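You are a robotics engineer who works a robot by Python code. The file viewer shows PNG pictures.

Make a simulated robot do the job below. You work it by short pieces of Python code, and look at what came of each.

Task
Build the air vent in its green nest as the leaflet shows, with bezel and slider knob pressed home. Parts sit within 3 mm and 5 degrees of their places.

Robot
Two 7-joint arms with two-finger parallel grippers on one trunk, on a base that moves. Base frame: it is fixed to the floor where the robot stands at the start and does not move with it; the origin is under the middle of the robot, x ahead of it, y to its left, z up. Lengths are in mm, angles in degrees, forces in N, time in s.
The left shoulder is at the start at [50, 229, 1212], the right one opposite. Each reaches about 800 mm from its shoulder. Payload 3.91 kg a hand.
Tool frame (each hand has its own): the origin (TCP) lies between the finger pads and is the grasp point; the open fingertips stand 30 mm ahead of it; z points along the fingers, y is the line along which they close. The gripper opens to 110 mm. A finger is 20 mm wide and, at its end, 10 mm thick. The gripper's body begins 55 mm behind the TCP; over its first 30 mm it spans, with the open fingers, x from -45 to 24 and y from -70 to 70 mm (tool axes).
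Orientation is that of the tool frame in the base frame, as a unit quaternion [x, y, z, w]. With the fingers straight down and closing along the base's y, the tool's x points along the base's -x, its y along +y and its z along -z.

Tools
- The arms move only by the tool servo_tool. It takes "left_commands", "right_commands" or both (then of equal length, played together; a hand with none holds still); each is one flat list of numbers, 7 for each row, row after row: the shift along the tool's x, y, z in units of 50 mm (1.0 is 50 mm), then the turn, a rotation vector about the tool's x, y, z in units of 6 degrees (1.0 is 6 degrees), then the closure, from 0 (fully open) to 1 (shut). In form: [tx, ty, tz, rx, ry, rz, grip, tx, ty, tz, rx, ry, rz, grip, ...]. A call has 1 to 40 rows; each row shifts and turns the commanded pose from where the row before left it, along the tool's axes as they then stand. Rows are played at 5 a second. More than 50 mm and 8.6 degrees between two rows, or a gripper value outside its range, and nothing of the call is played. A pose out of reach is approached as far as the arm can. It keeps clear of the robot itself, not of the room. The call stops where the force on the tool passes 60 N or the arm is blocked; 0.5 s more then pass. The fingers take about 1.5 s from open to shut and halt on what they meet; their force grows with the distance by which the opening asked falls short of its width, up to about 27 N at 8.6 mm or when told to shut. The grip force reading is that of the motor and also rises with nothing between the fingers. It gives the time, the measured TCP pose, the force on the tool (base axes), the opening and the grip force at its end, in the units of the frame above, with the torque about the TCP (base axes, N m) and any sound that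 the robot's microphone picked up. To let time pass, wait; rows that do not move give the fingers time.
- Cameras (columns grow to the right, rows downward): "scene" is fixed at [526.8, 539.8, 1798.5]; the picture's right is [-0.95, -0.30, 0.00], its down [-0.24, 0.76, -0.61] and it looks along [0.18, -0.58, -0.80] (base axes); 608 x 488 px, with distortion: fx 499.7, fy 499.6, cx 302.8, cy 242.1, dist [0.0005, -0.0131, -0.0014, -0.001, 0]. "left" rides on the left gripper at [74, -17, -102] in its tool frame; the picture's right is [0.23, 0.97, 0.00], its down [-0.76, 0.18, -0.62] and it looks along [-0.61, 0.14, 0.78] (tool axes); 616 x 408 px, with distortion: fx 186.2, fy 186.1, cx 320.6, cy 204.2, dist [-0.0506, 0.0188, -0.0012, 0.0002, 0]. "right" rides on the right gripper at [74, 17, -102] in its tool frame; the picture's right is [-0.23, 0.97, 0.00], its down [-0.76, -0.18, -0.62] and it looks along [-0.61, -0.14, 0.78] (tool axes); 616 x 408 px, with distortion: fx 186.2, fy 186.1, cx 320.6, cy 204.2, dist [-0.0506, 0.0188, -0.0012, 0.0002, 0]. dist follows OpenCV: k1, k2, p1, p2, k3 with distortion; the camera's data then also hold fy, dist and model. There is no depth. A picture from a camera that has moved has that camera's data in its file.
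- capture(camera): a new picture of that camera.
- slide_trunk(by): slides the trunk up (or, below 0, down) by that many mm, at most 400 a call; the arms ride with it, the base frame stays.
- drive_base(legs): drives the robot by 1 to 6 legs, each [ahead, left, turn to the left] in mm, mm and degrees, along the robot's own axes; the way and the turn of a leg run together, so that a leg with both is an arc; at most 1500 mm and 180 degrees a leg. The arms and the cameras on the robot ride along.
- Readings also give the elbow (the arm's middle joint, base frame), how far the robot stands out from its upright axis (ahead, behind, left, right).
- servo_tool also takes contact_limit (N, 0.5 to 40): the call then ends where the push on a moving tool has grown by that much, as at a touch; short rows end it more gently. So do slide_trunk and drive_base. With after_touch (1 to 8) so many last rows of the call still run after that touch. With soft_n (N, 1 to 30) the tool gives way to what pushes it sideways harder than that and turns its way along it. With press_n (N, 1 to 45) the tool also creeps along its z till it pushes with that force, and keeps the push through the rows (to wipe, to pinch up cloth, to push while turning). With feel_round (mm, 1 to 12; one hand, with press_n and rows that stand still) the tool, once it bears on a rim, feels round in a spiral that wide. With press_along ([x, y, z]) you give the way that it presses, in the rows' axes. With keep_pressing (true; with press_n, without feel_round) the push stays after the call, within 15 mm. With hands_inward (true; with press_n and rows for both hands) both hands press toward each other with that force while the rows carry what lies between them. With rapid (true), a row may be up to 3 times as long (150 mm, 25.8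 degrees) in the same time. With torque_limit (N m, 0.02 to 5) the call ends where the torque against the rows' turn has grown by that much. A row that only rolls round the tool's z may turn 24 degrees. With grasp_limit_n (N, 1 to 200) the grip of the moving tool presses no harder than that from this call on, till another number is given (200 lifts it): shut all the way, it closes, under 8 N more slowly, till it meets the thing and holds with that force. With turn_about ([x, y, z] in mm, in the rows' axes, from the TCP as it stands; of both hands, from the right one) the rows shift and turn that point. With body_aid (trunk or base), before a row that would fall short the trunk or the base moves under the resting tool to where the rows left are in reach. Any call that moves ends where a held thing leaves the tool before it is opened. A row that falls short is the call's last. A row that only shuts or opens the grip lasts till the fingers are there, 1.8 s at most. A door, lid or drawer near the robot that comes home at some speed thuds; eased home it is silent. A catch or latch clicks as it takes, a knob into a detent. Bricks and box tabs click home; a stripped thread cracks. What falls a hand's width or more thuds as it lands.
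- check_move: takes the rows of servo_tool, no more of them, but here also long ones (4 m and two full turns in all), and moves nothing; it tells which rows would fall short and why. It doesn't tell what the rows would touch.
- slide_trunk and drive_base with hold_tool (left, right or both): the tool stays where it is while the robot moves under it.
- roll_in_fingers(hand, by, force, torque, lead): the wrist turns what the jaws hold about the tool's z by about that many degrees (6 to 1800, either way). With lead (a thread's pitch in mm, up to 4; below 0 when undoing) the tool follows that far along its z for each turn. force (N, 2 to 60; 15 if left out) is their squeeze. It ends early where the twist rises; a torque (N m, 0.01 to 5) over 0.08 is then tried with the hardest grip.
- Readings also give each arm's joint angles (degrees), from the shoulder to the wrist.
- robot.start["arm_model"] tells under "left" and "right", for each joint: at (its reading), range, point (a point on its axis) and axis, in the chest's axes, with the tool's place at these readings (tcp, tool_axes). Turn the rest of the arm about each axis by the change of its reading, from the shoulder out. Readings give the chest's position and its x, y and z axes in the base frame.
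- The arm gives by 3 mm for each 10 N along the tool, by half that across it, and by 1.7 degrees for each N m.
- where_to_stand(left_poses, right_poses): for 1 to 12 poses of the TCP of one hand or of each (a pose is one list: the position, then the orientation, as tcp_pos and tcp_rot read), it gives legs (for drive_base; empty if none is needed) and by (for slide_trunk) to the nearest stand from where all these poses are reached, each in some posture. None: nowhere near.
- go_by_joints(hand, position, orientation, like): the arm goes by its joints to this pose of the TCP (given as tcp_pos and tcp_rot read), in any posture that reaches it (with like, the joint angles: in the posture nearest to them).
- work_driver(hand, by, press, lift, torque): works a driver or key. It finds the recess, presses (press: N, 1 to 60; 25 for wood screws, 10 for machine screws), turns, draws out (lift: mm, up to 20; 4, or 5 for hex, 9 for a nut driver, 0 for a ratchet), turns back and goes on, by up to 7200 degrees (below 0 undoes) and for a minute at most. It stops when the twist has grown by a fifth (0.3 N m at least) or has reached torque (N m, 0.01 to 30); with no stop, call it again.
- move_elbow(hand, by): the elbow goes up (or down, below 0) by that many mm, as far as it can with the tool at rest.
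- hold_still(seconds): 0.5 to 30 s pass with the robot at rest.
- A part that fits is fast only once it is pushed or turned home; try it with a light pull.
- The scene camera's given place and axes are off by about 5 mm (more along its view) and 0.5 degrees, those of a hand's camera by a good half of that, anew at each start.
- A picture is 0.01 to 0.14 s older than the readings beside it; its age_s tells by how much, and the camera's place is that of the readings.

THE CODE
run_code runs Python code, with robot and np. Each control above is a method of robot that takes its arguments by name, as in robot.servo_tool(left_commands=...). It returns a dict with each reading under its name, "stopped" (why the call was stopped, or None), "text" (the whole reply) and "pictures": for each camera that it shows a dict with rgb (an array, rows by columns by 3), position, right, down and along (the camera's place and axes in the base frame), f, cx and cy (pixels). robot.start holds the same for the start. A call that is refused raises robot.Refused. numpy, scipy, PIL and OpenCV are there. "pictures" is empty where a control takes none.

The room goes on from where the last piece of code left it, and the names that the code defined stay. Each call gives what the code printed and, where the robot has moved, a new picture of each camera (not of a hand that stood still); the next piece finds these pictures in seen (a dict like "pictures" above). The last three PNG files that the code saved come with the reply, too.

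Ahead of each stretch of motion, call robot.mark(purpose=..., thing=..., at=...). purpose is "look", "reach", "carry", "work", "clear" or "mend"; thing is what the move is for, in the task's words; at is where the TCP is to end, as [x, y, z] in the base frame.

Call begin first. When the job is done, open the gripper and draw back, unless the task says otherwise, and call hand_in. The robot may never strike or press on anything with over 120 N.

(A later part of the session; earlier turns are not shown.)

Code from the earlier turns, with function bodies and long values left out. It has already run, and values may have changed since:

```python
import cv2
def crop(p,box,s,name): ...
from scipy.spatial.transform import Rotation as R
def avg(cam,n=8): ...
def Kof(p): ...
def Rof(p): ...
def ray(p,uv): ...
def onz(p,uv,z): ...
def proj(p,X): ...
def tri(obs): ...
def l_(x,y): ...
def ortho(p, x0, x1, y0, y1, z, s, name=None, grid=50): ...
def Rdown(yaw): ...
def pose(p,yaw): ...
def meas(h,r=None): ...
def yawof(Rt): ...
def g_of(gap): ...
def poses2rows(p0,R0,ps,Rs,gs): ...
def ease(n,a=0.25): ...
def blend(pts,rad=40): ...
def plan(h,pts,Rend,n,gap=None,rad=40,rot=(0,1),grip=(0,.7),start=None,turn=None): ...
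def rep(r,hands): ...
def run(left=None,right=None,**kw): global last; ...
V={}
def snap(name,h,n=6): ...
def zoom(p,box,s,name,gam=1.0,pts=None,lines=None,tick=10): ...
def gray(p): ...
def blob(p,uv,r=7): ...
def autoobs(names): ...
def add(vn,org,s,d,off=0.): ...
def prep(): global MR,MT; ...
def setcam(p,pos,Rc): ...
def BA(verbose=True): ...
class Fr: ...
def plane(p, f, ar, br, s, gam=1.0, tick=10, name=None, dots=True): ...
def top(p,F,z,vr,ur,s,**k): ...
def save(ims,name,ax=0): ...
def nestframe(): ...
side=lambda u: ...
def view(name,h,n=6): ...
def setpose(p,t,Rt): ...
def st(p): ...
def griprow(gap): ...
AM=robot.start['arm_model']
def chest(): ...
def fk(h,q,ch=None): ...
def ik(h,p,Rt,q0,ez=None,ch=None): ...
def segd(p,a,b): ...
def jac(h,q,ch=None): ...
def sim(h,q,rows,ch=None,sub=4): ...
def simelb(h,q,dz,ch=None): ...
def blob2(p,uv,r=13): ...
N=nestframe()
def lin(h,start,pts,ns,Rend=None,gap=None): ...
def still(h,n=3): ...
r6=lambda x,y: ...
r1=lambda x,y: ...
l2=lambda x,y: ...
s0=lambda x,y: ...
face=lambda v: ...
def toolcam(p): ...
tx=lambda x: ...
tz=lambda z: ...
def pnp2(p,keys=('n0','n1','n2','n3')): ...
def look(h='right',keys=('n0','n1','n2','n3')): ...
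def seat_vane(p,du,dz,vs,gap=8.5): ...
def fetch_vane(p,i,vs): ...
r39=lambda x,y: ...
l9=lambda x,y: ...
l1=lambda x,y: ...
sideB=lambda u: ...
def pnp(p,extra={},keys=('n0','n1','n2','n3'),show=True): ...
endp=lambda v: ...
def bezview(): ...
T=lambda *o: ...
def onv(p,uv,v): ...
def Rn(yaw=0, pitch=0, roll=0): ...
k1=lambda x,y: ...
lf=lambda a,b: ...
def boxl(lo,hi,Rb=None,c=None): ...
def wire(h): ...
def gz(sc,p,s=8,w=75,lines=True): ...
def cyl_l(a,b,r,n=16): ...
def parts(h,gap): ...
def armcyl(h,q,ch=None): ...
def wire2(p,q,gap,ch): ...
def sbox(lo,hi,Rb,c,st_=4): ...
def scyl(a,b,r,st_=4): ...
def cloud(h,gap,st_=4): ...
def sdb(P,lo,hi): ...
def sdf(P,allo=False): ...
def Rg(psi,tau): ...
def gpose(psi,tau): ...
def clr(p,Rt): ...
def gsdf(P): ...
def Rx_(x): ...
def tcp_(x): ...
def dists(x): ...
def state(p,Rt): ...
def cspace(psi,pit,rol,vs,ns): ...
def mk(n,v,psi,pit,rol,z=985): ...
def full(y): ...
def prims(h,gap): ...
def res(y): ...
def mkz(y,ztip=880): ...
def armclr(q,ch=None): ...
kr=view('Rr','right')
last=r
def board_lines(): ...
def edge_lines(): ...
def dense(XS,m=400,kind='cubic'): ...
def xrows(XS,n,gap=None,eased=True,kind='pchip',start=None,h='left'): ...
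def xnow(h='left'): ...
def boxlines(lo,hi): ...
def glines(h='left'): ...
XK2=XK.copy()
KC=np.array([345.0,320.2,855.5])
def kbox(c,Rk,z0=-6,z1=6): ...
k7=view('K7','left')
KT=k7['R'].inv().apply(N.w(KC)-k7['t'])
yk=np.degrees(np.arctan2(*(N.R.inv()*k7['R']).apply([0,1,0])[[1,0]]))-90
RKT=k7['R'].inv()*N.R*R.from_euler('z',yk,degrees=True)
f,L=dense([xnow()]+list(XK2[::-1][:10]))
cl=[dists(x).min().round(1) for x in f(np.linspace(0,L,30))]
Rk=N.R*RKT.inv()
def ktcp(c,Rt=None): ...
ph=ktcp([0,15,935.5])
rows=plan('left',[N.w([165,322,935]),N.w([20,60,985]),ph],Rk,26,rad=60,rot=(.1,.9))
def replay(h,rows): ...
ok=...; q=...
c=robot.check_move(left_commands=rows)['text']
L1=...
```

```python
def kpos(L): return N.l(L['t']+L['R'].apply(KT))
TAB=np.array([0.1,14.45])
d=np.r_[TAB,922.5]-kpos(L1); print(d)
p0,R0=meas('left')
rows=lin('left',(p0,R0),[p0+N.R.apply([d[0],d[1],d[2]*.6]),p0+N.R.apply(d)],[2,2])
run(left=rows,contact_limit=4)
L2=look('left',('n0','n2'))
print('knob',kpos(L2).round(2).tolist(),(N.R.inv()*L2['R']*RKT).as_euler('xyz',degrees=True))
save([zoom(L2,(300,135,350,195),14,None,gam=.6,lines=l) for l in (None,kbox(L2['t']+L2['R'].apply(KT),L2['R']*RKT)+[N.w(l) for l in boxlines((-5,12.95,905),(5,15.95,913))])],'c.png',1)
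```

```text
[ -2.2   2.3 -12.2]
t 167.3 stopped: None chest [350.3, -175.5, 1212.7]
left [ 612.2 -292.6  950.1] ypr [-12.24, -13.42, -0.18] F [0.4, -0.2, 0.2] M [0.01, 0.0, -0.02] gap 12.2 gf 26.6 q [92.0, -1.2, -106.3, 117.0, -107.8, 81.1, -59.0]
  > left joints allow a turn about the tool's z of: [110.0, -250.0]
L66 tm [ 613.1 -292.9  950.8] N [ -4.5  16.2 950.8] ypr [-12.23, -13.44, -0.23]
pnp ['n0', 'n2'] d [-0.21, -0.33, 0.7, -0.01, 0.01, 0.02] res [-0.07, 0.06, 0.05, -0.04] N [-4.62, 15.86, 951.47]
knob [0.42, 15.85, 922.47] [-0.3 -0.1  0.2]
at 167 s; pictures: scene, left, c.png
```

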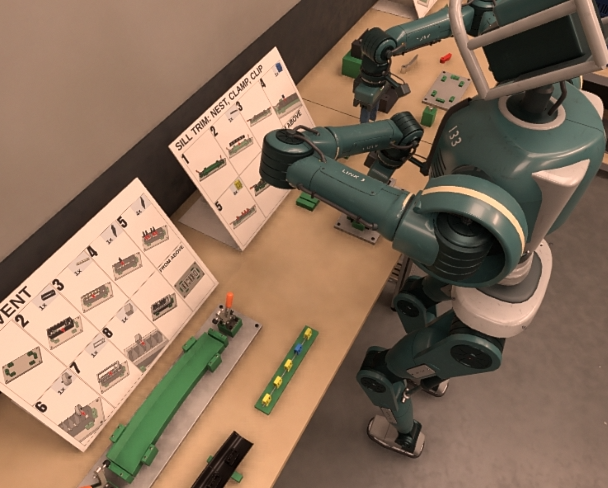

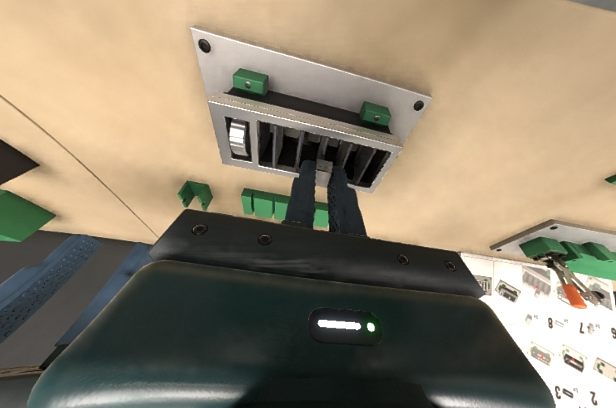

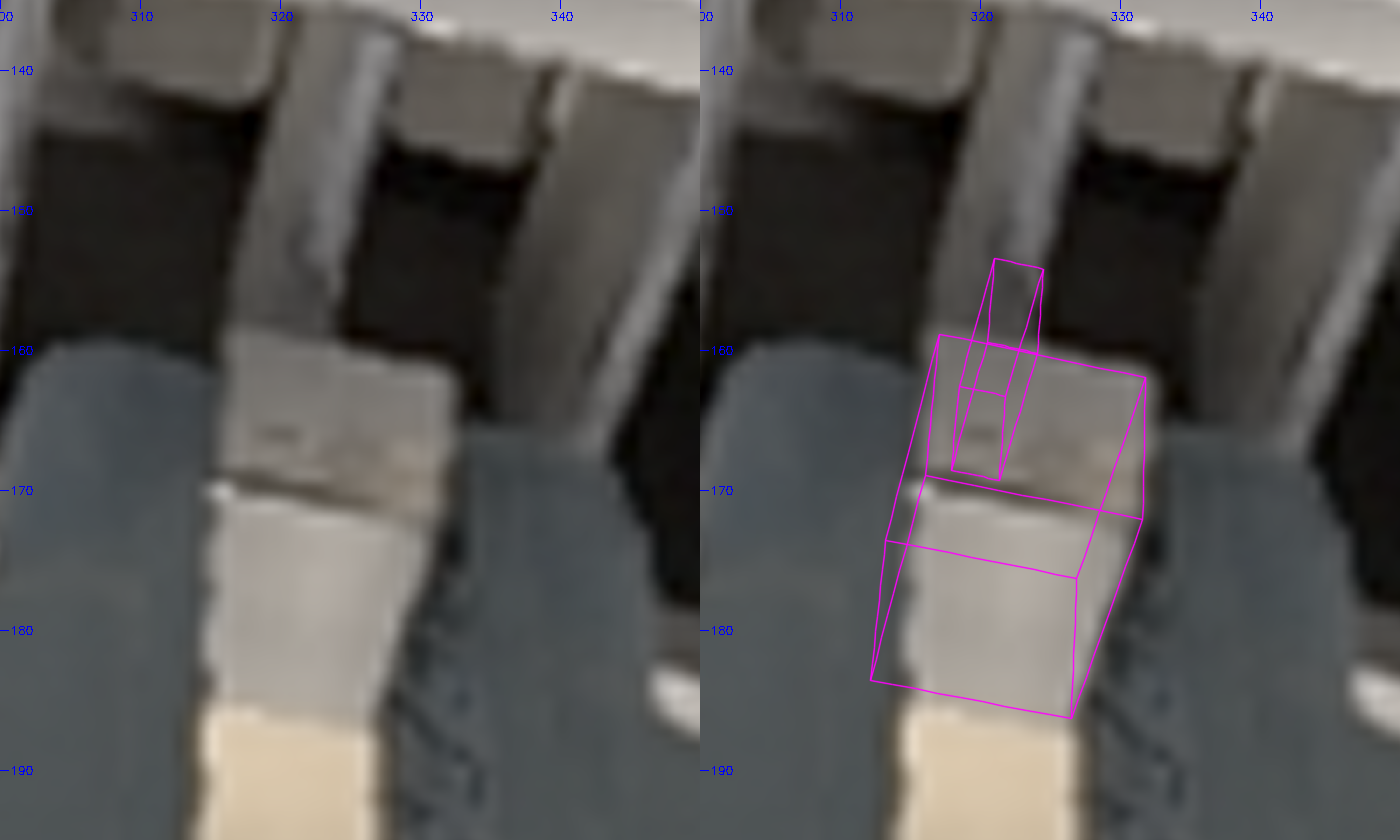

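```python
d=np.r_[TAB,920.5]-kpos(L2); d[1]+=.1; print(d)
p0,R0=meas('left')
rows=lin('left',(p0,R0),[p0+N.R.apply(d)],[2])
run(left=rows,contact_limit=4)
L3=look('left',('n0','n2'))
def kshow(L,name='c.png'):
    print('knob',kpos(L).round(2).tolist(),(N.R.inv()*L['R']*RKT).as_euler('xyz',degrees=True))
    save([zoom(L,(300,135,350,195),14,None,gam=.6,lines=l) for l in (None,kbox(L['t']+L['R'].apply(KT),L['R']*RKT)+[N.w(l) for l in boxlines((-5,12.95,905),(5,15.95,913))])],name,1)
kshow(L3)
```

```text
[-0.3 -1.3 -2. ]
t 167.9 stopped: None chest [350.3, -175.5, 1212.8]
left [ 611.4 -292.3  950.2] ypr [-12.24, -13.54, -0.17] F [-0.3, 0.3, 1.0] M [-0.01, -0.03, -0.03] gap 12.2 gf 27.2 q [91.8, -1.4, -106.5, 116.9, -108.1, 81.0, -58.8]
  > left joints allow a turn about the tool's z of: [110.0, -250.0]
L67 tm [ 612.  -292.9  950.1] N [ -5.6  16.  950.1] ypr [-12.21, -13.52, -0.2]
pnp ['n0', 'n2'] d [-0.12, -0.66, -0.2, -0.02, 0.0, 0.03] res [-0.02, 0.06, -0.01, -0.09] N [-5.53, 15.28, 949.87]
knob [-0.45, 15.28, 920.87] [-0.3 -0.2  0.2]
at 168 s; pictures: scene, c.png
```

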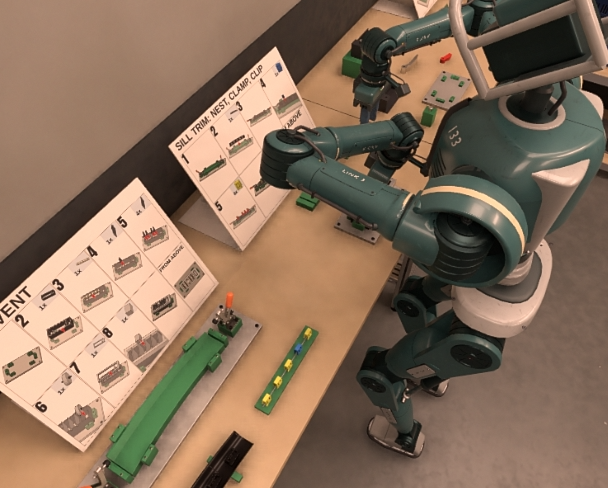

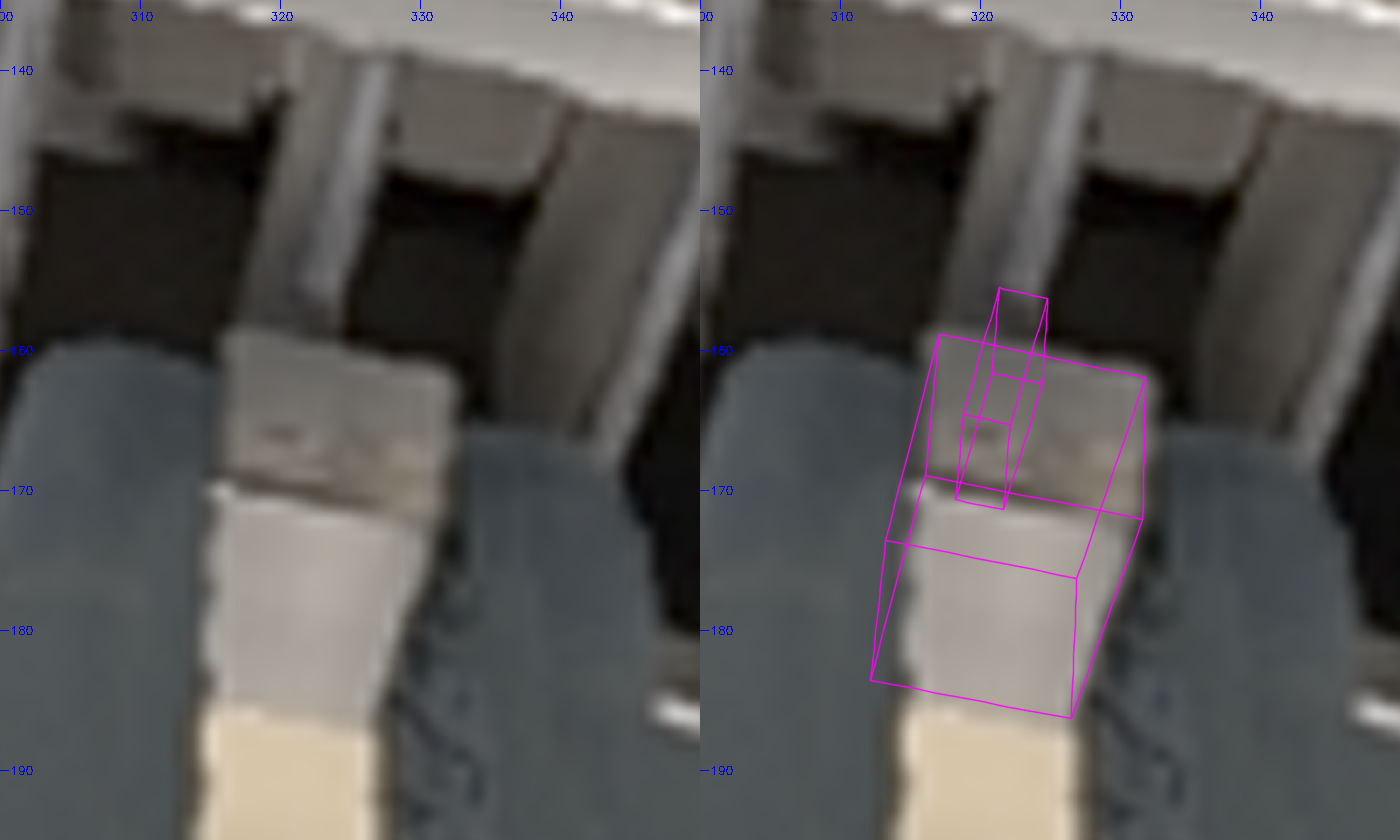

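```python
p0,R0=meas('left')
rows=lin('left',(p0,R0),[p0+N.R.apply([.6,-.9,-1]),p0+N.R.apply([.7,-1.0,-11])],[2,8])
run(left=rows,contact_limit=5)
L4=look('left',('n0','n2')); kshow(L4)
```

```text
t 169.5 stopped: stopped in row 5 (left hand): the force on the tool changed by as much as was asked; the commanded pose now lies on the row's line, as far along as the tool got chest [350.1, -175.5, 1212.7]
left [ 611.5 -295.8  948.9] ypr [-12.24, -13.42, -0.18] F [-0.6, -0.5, 1.7] M [-0.02, -0.02, -0.01] gap 12.2 gf 26.9 q [91.7, -1.8, -106.5, 116.5, -108.0, 81.0, -58.9]
  > left joints allow a turn about the tool's z of: [110.0, -250.0]
  > stopped in row 5 (left hand): the force on the tool changed by as much as was asked; the commanded pose now lies on the row's line, as far along as the tool got
L68 tm [ 612.1 -295.8  949.2] N [ -4.9  13.2 949.2] ypr [-12.24, -13.43, -0.23]
pnp ['n0', 'n2'] d [-0.55, -0.09, 0.14, -0.01, 0.01, 0.02] res [-0.04, 0.05, 0.04, -0.07] N [-5.42, 12.99, 949.36]
knob [-0.39, 12.98, 920.35] [-0.3 -0.1  0.2]
at 169 s; pictures: scene, c.png
```

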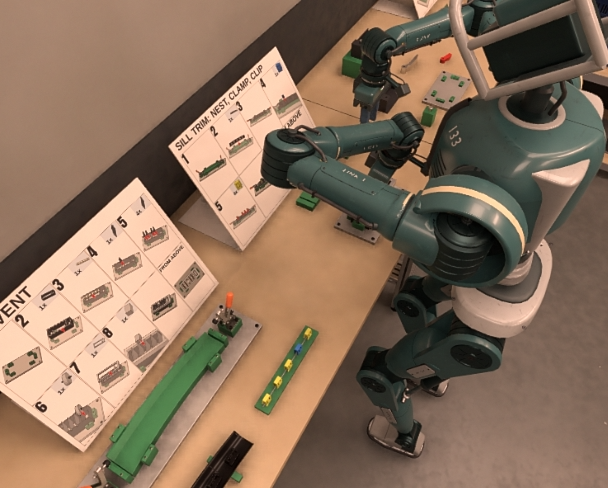

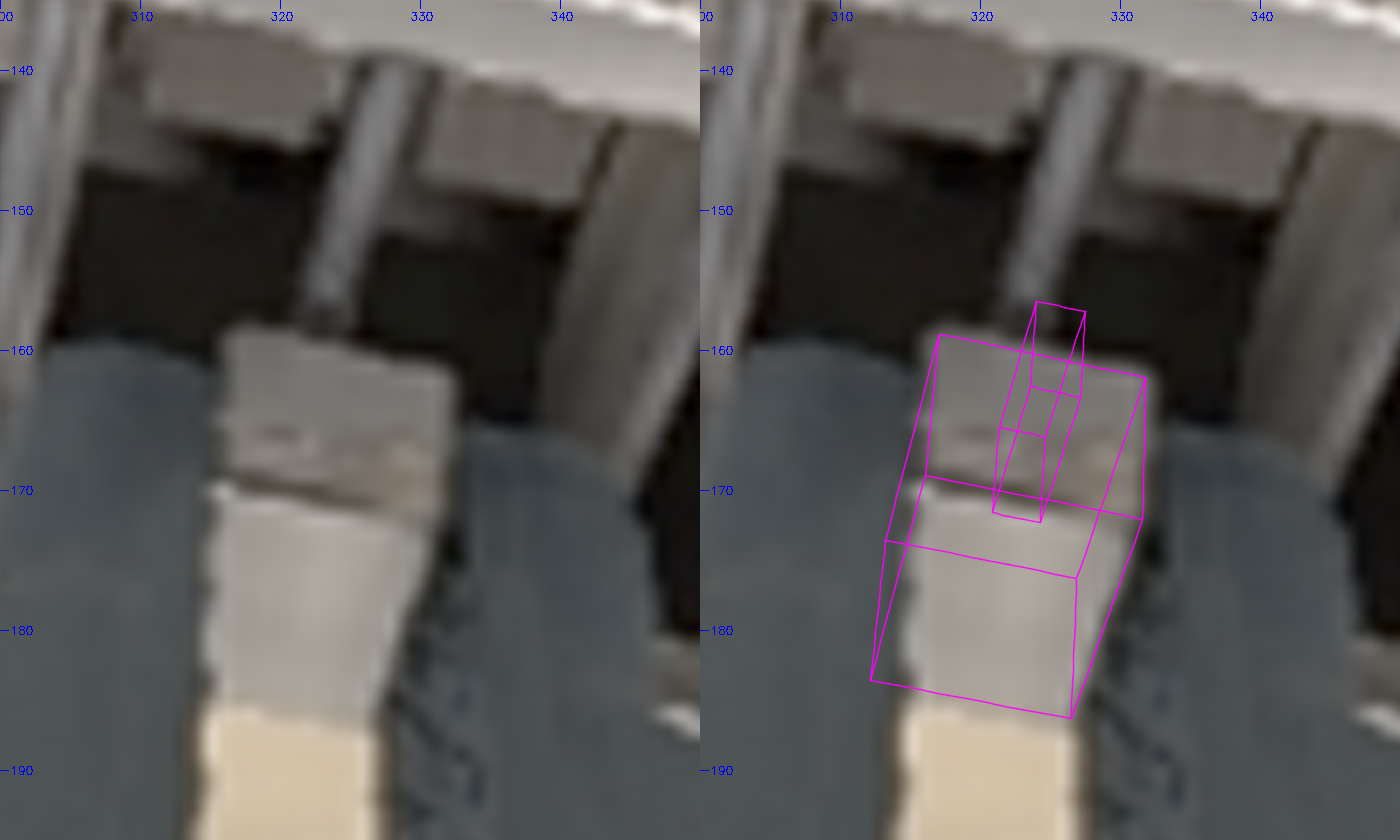

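```python
save([top(L,N,905,(-45,75),(-30,5),10,gam=.5,tick=5) for L in (L1,L3,L4)],'a.png')
def vprof(L,z=905,u=(-18,-9),vr=(-35,62)):
    vs=np.arange(vr[0],vr[1],.1); out=0
    for uu in np.arange(u[0],u[1],.5):
        uv=proj(L,N.w(np.c_[np.full(vs.size,uu),vs,np.full(vs.size,z)])).astype(np.float32)
        out=out+cv2.remap(L['f32'].mean(2).astype(np.float32),uv[:,0][None],uv[:,1][None],cv2.INTER_CUBIC)[0]
    return vs,out/len(np.arange(u[0],u[1],.5))
for L in (L1,L2,L3,L4):
    vs,pr=vprof(L); o=[]
    for c in (-26,-6,14,34,54):
        m=abs(vs-c)<4; w=(pr[m]-.7*pr[m].max()).clip(0); o.append(round(float((w*vs[m]).sum()/w.sum()),2))
    print(o,N.l(np.array(L['position'])))
zoom(L4,(250,110,400,200),8,'b.png',gam=.5)
```

```text
[-26.23, -5.87, 14.24, 34.25, 54.29] [ -97.7   -5.5 1047.4]
[-26.13, -6.06, 14.08, 34.11, 54.35] [ -99.7   -1.6 1035.1]
[-26.24, -6.07, 13.99, 34.16, 54.3] [-100.7   -2.2 1033.3]
[-26.8, -6.05, 12.42, 33.42, 53.58] [-100.5   -4.4 1033. ]
at 169 s; pictures: a.png, b.png
```

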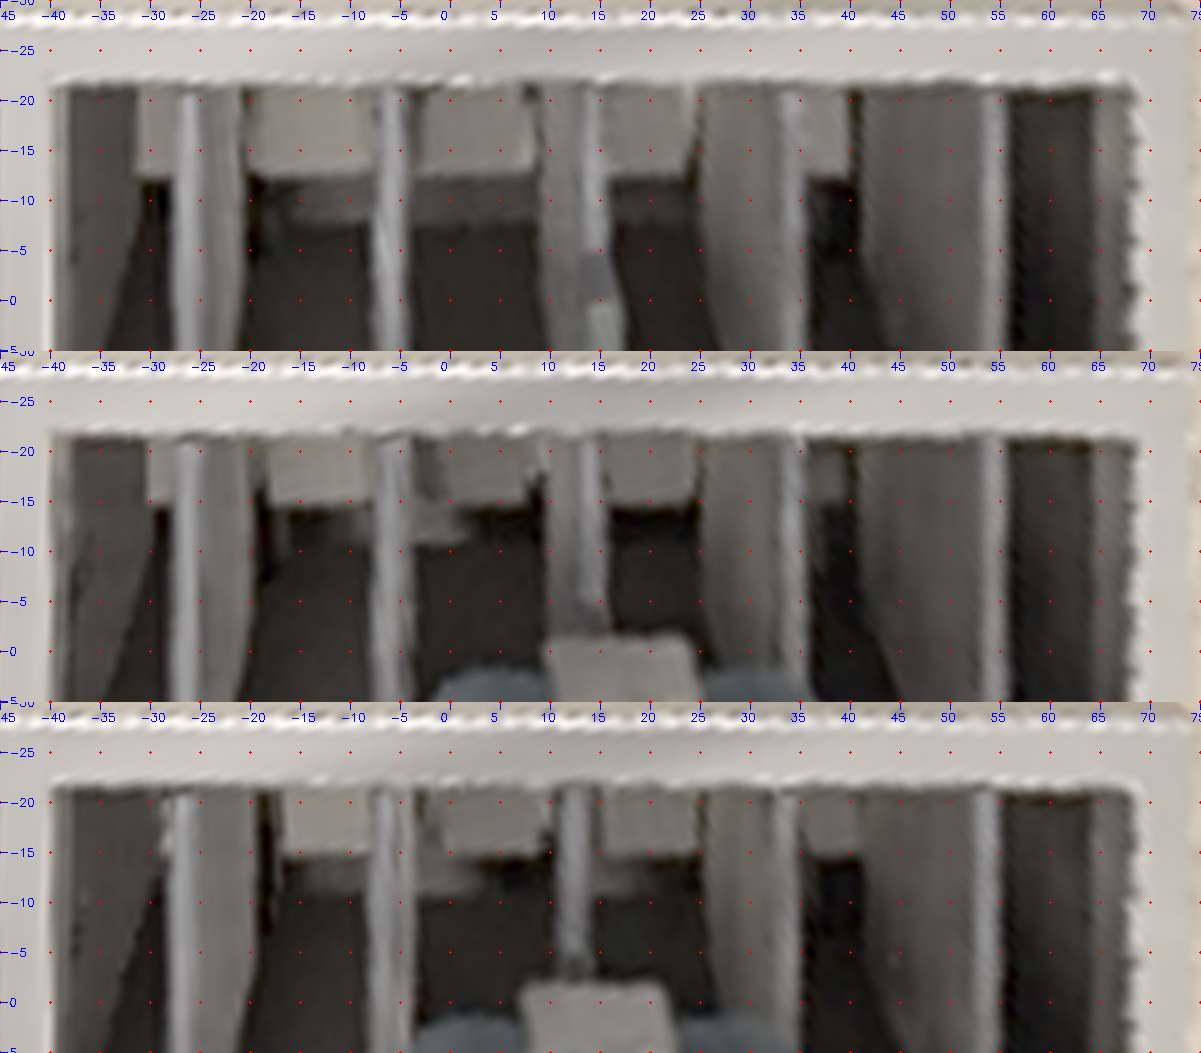

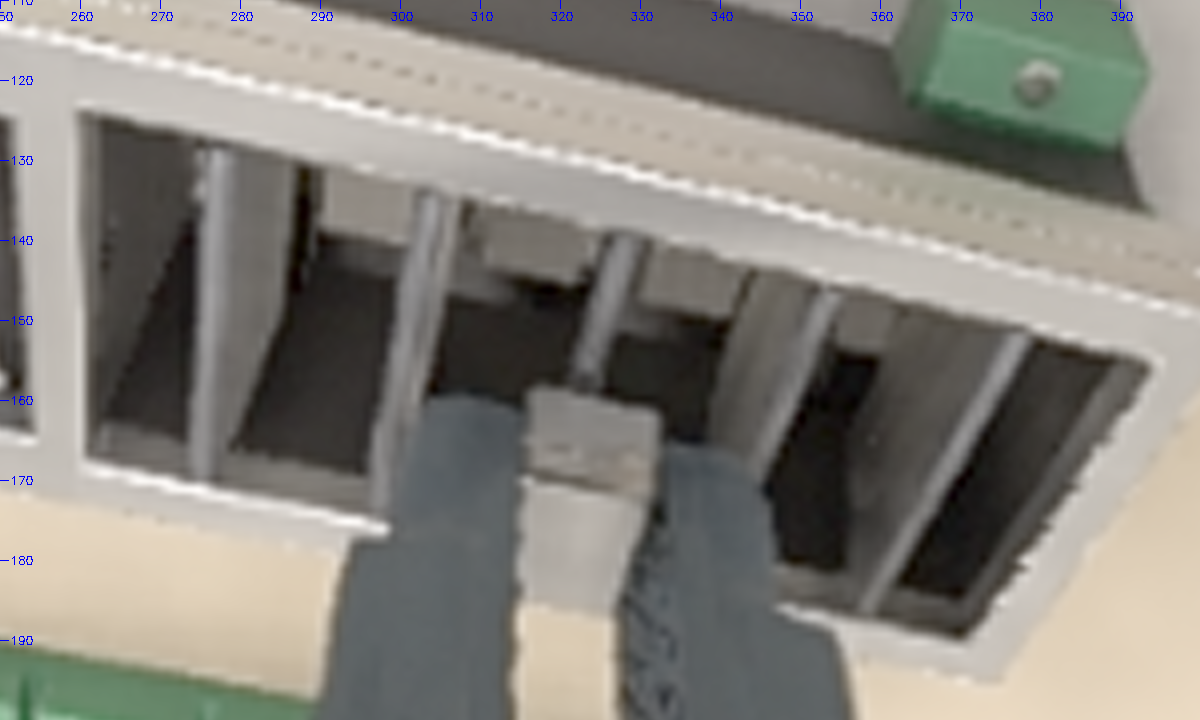

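```python
robot.mark(purpose='mend',thing='slider knob',at=[float(x) for x in ktcp([0,11.5,921])])
p0,R0=meas('left')
rows=lin('left',(p0,R0),[p0+N.R.apply([0,0,2.8]),p0+N.R.apply([.2,-1.2,2.8]),p0+N.R.apply([.2,-1.2,1.6])],[2,2,2])
run(left=rows+still('left',2))
L5=look('left',('n0','n2'))
def vanes(L):
    vs,pr=vprof(L); o=[]
    for c in (-26,-6,13,34,54):
        m=abs(vs-c)<4; w=(pr[m]-.7*pr[m].max()).clip(0); o.append(round(float((w*vs[m]).sum()/w.sum()),2))
    return o
def kshow(L,name='c.png'):
    k=kpos(L); vv=vanes(L); tv=13.85+(vv[2]-13.85)*20.3/11.7
    print('knob',k.round(2).tolist(),(N.R.inv()*L['R']*RKT).as_euler('xyz',degrees=True),'vanes',vv,'tab tip v',round(tv,2),'off',round(k[1]-.1-tv,2))
    c=L['t']+L['R'].apply(KT); Rw=L['R']*RKT
    save([zoom(L,(300,135,350,195),14,None,gam=.6,lines=l) for l in (None,kbox(c,Rw)+[c+Rw.apply([[-25,-.1,-6.3],[0,-.1,-6.3]])])],name,1)
kshow(L5)
```

```text
t 171.1 stopped: None chest [350.3, -175.5, 1212.7]
left [ 612.1 -295.2  949.6] ypr [-12.24, -13.42, -0.18] F [0.1, -0.3, -0.5] M [0.01, -0.01, -0.02] gap 12.2 gf 27.1 q [91.8, -1.9, -106.4, 116.3, -107.8, 81.1, -59.0]
  > left_mean force: [0.14, -0.28, 0.16]
  > right_mean force: [0.01, 0.24, -0.29]
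  > left joints allow a turn about the tool's z of: [110.0, -250.0]
L69 tm [ 611.7 -295.3  950.1] N [ -5.3  13.6 950.1] ypr [-12.25, -13.44, -0.25]
pnp ['n0', 'n2'] d [0.01, -1.29, 0.05, -0.03, 0.0, 0.04] res [-0.05, 0.08, -0.01, -0.09] N [-5.06, 12.32, 950.17]
knob [-0.02, 12.28, 921.16] [-0.3 -0.1  0.2] vanes [-26.78, -6.49, 13.32, 33.52, 53.63] tab tip v 12.93 off -0.75
at 171 s; pictures: scene, c.png
```

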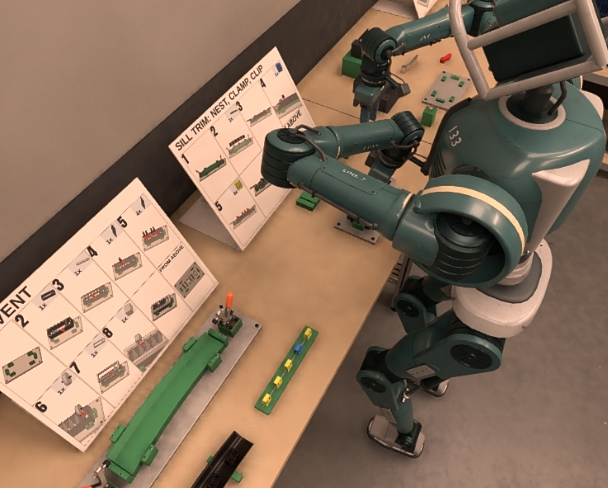

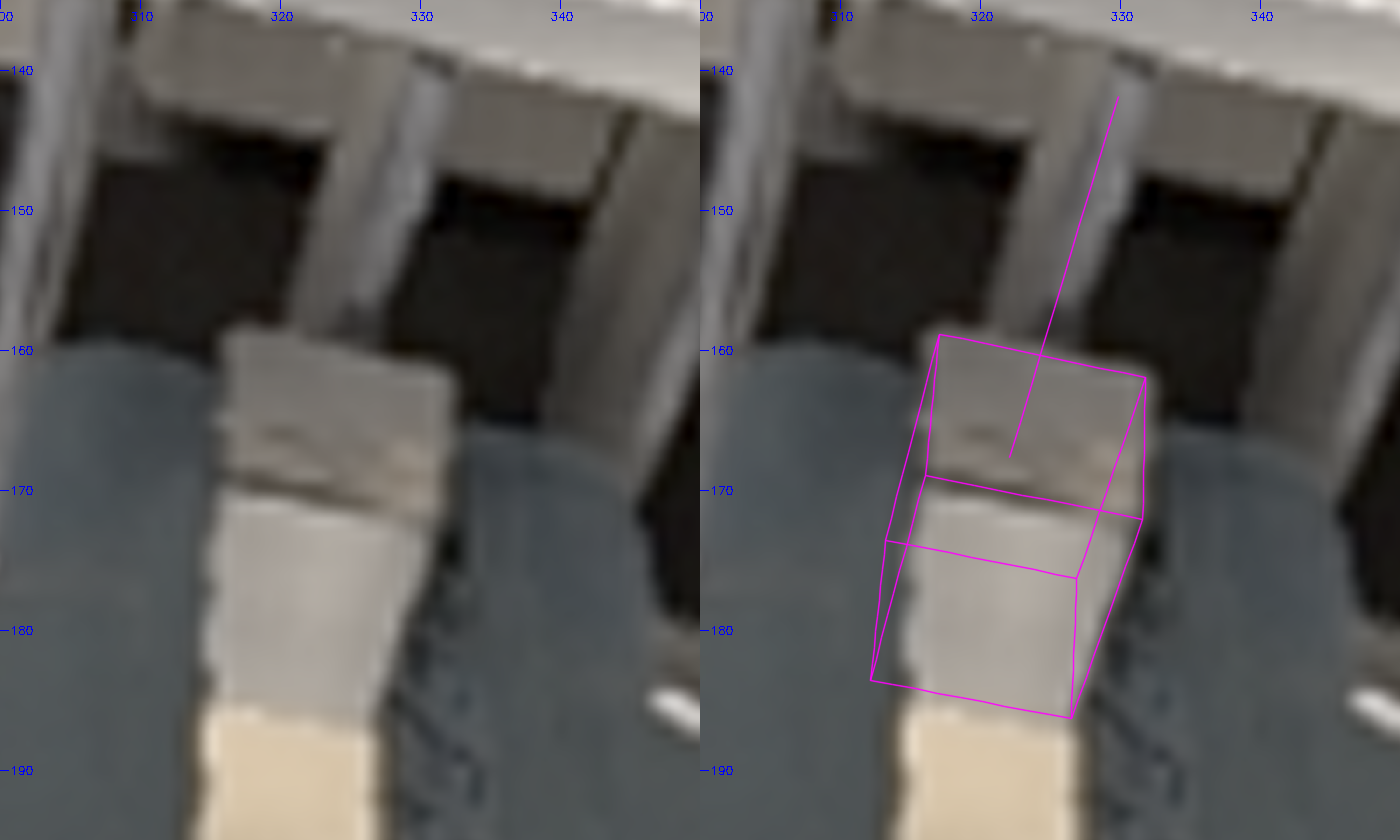

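```python
p0,R0=meas('left')
rows=lin('left',(p0,R0),[p0+N.R.apply([0,.8,-.2])],[1])
run(left=rows+still('left',2))
L6=look('left',('n0','n2')); kshow(L6)
```

```text
t 171.8 stopped: None chest [350.3, -175.4, 1212.7]
left [ 610.6 -295.1  950.2] ypr [-12.24, -13.42, -0.18] F [0.1, 0.4, 0.1] M [-0.01, 0.01, 0.02] gap 12.2 gf 27.0 q [91.8, -1.8, -106.4, 116.5, -107.9, 81.1, -58.9]
  > left_mean force: [-0.24, 0.12, 0.41]
  > right_mean force: [-0.15, -0.32, 0.19]
  > left joints allow a turn about the tool's z of: [110.0, -250.0]
L70 tm [ 611.4 -295.3  949.9] N [ -5.6  13.5 949.9] ypr [-12.23, -13.41, -0.24]
pnp ['n0', 'n2'] d [-0.18, -0.35, 0.31, -0.01, 0.01, 0.02] res [-0.04, 0.04, 0.02, -0.04] N [-5.72, 13.13, 950.18]
knob [-0.7, 13.11, 921.18] [-0.3 -0.1  0.2] vanes [-26.79, -6.31, 13.94, 33.41, 53.59] tab tip v 14.01 off -0.99
at 172 s; pictures: scene, c.png
```

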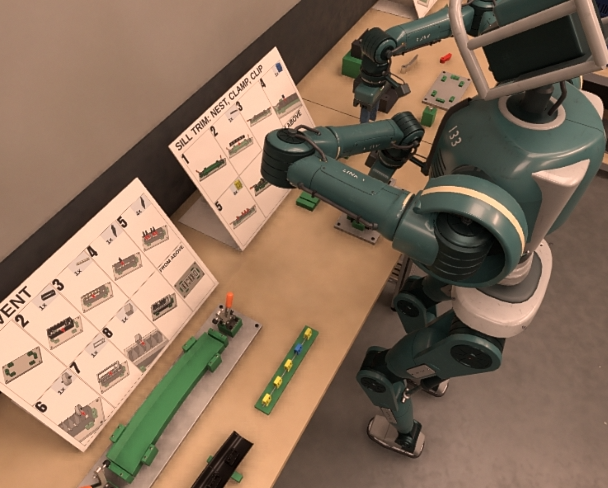

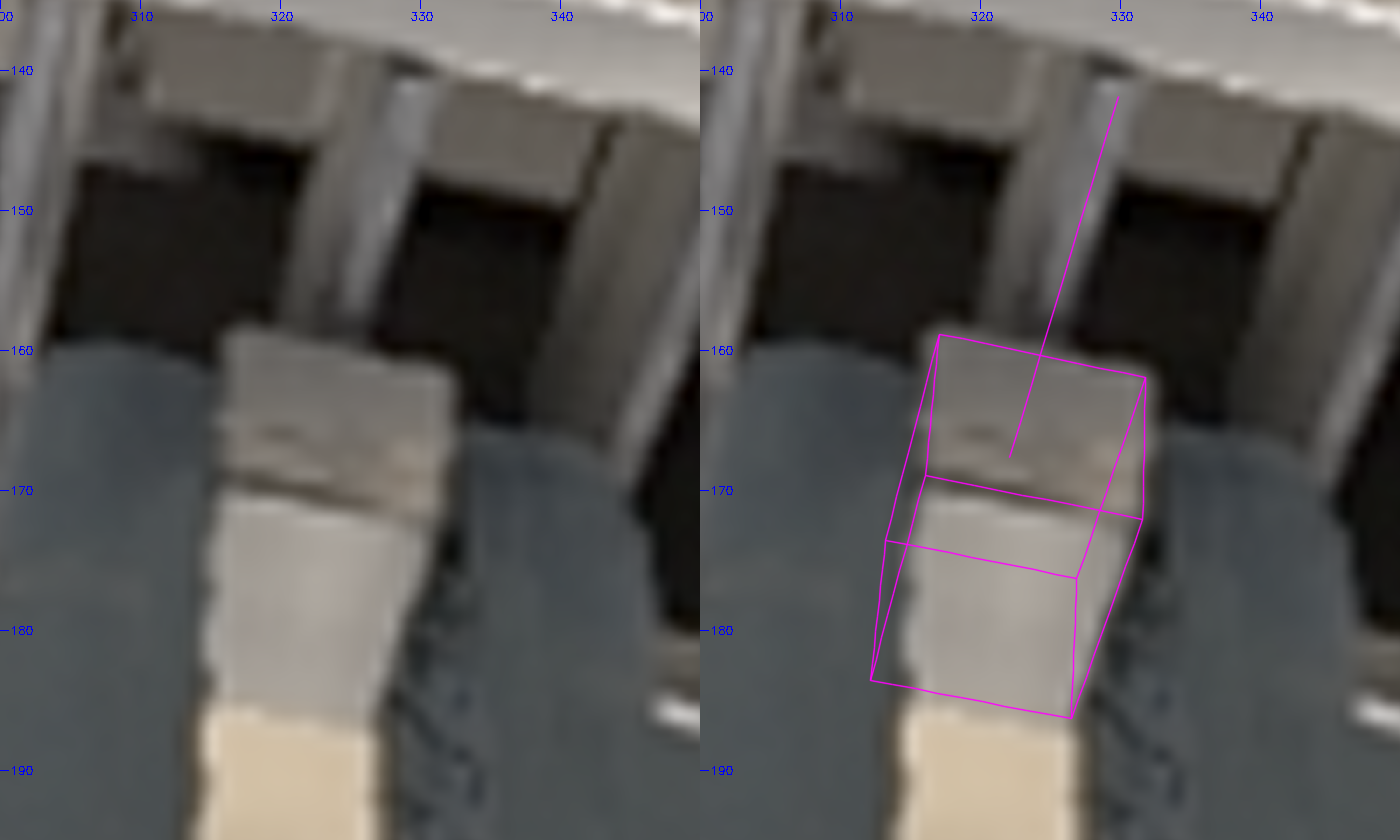

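```python
import time
time.sleep(1.5)
L7=look('left',('n0','n2')); kshow(L7,'c.png')
save([top(L,N,905,(-15,45),(-27,3),14,gam=.5,tick=5) for L in (L3,L5,L7)],'a.png')
```

```text
L71 tm [ 611.4 -295.3  949.9] N [ -5.6  13.5 949.9] ypr [-12.23, -13.41, -0.24]
pnp ['n0', 'n2'] d [-0.18, -0.35, 0.31, -0.01, 0.01, 0.02] res [-0.04, 0.04, 0.02, -0.04] N [-5.72, 13.13, 950.18]
knob [-0.7, 13.11, 921.18] [-0.3 -0.1  0.2] vanes [-26.79, -6.3, 13.94, 33.4, 53.59] tab tip v 14.01 off -0.99
at 172 s; pictures: c.png, a.png
```

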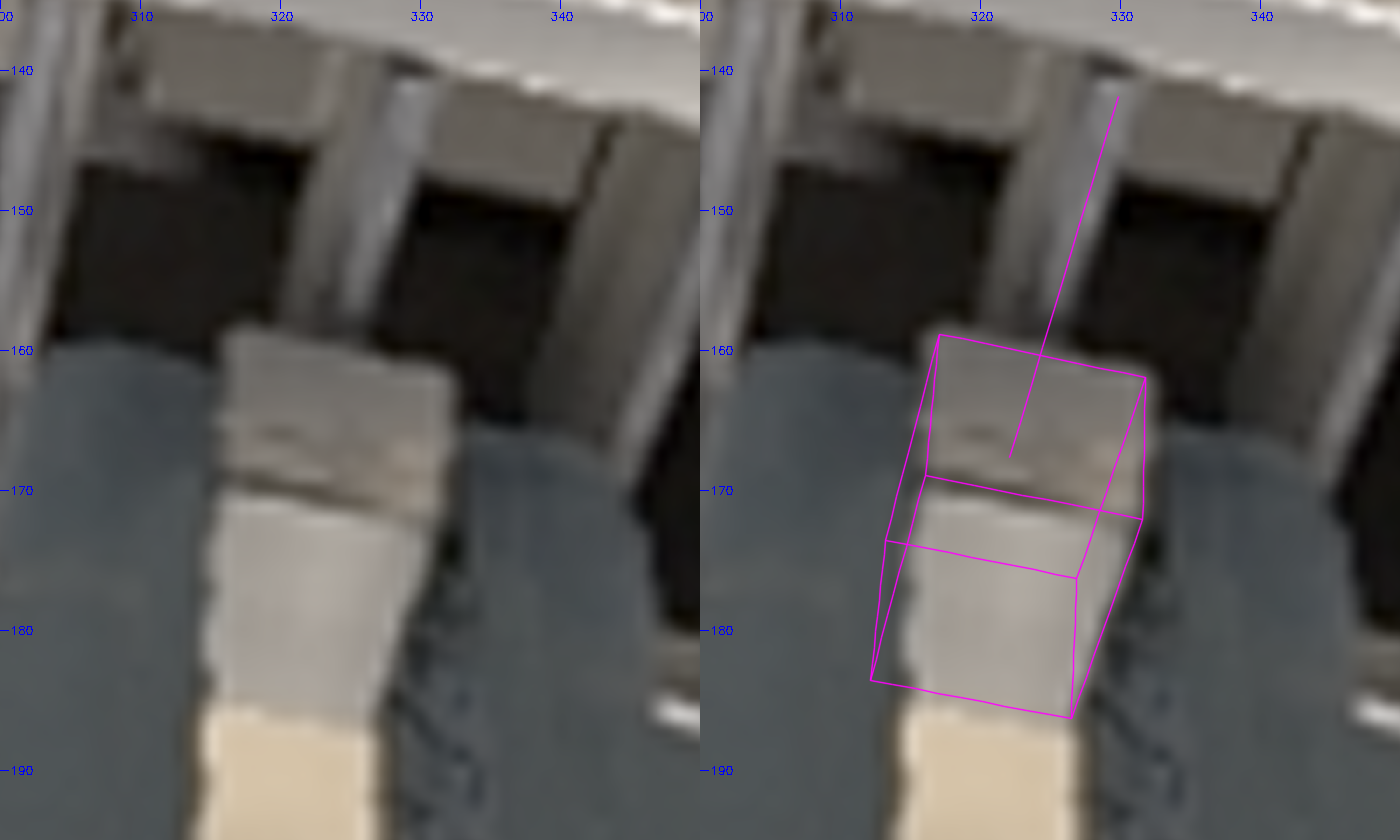

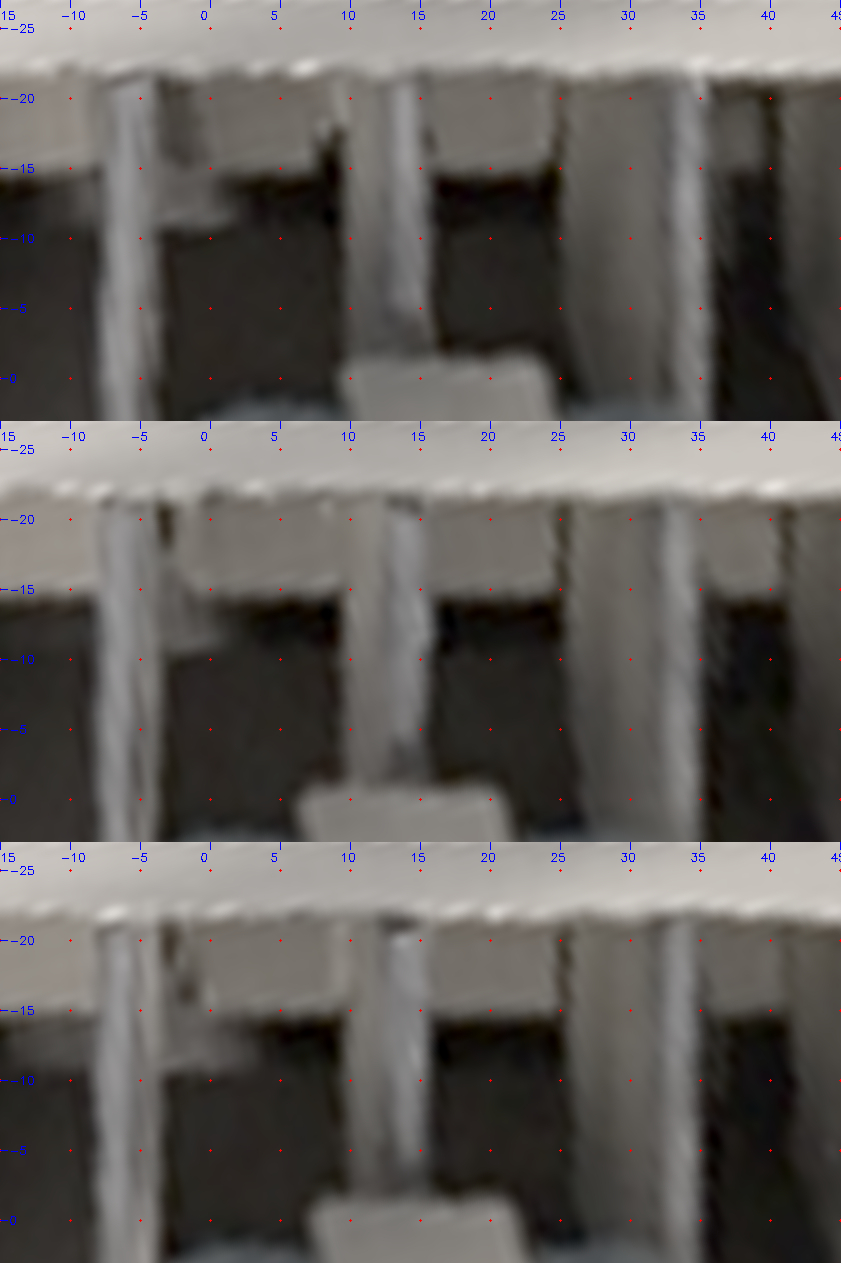

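```python
p0,R0=meas('left')
rows=lin('left',(p0,R0),[p0+N.R.apply([.9,.85,-.2])],[1])
run(left=rows+still('left',1))
L8=look('left',('n0','n2')); kshow(L8)
```

```text
t 172.4 stopped: None chest [350.2, -175.5, 1212.8]
left [ 612.  -294.3  950.1] ypr [-12.24, -13.42, -0.18] F [0.1, 0.3, 1.2] M [-0.02, 0.0, 0.01] gap 12.2 gf 27.1 q [91.7, -1.6, -106.5, 116.5, -108.0, 80.9, -59.1]
  > left joints allow a turn about the tool's z of: [110.0, -250.0]
L72 tm [ 612.3 -294.6  950.4] N [ -4.9  14.4 950.4] ypr [-12.22, -13.41, -0.26]
pnp ['n0', 'n2'] d [0.27, -0.68, -0.62, -0.01, -0.0, 0.01] res [0.02, 0.02, -0.06, -0.05] N [-4.5, 13.81, 949.75]
knob [0.53, 13.78, 920.75] [-0.3 -0.1  0.2] vanes [-26.7, -6.07, 13.98, 33.41, 53.66] tab tip v 14.08 off -0.39
at 172 s; pictures: scene, c.png
```

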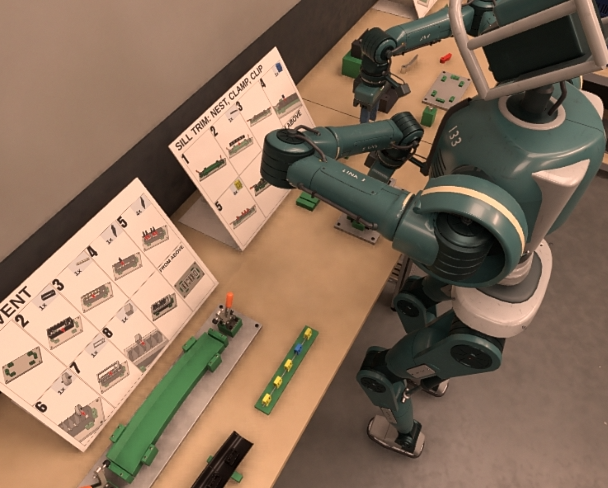

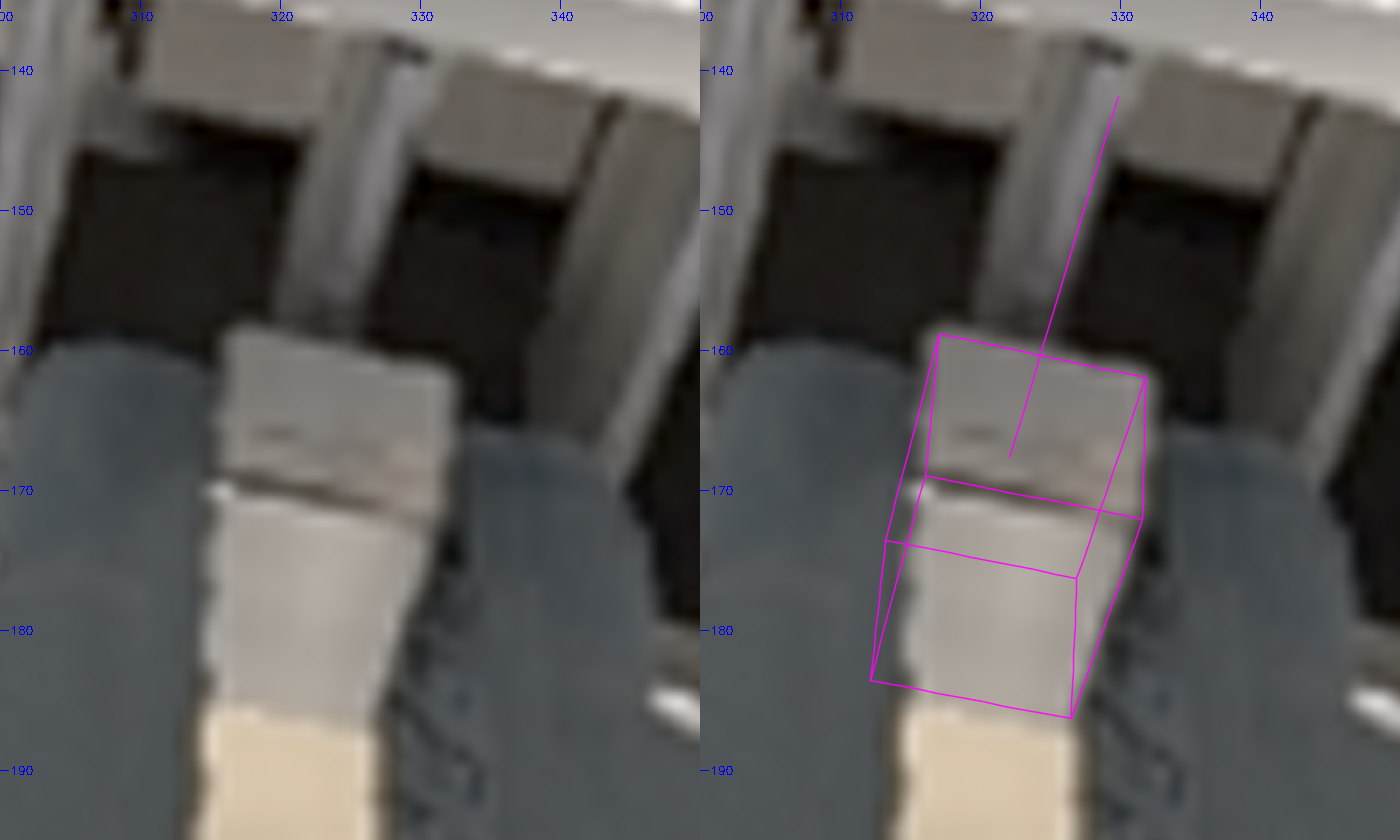

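```python
robot.mark(purpose='carry',thing='slider knob',at=[float(x) for x in ktcp([0.2,14,912])])
p0,R0=meas('left')
rows=lin('left',(p0,R0),[p0+N.R.apply([-.1,.15,-1]),p0+N.R.apply([-.1,.15,-10])],[1,8])
run(left=rows,contact_limit=4)
L9=look('left',('n0','n2')); kshow(L9)
```

```text
t 173.7 stopped: stopped in row 4 (left hand): the force on the tool changed by as much as was asked; the commanded pose now lies on the row's line, as far along as the tool got chest [350.2, -175.4, 1212.7]
left [ 612.5 -294.2  950.2] ypr [-12.24, -13.54, -0.17] F [0.3, -0.4, 1.3] M [0.02, -0.01, 0.01] gap 12.2 gf 26.9 q [91.8, -1.5, -106.5, 116.5, -108.0, 80.9, -59.2]
  > left joints allow a turn about the tool's z of: [110.0, -250.0]
  > stopped in row 4 (left hand): the force on the tool changed by as much as was asked; the commanded pose now lies on the row's line, as far along as the tool got
L73 tm [ 612.8 -294.4  950.4] N [ -4.4  14.7 950.4] ypr [-12.22, -13.47, -0.25]
pnp ['n0', 'n2'] d [0.22, -0.64, -0.6, -0.01, -0.01, 0.0] res [0.02, -0.0, -0.07, -0.02] N [-4.08, 14.08, 949.83]
knob [0.98, 14.06, 920.83] [-0.3 -0.2  0.2] vanes [-26.51, -6.29, 14.03, 33.66, 53.94] tab tip v 14.16 off -0.2
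at 174 s; pictures: scene, c.png
```

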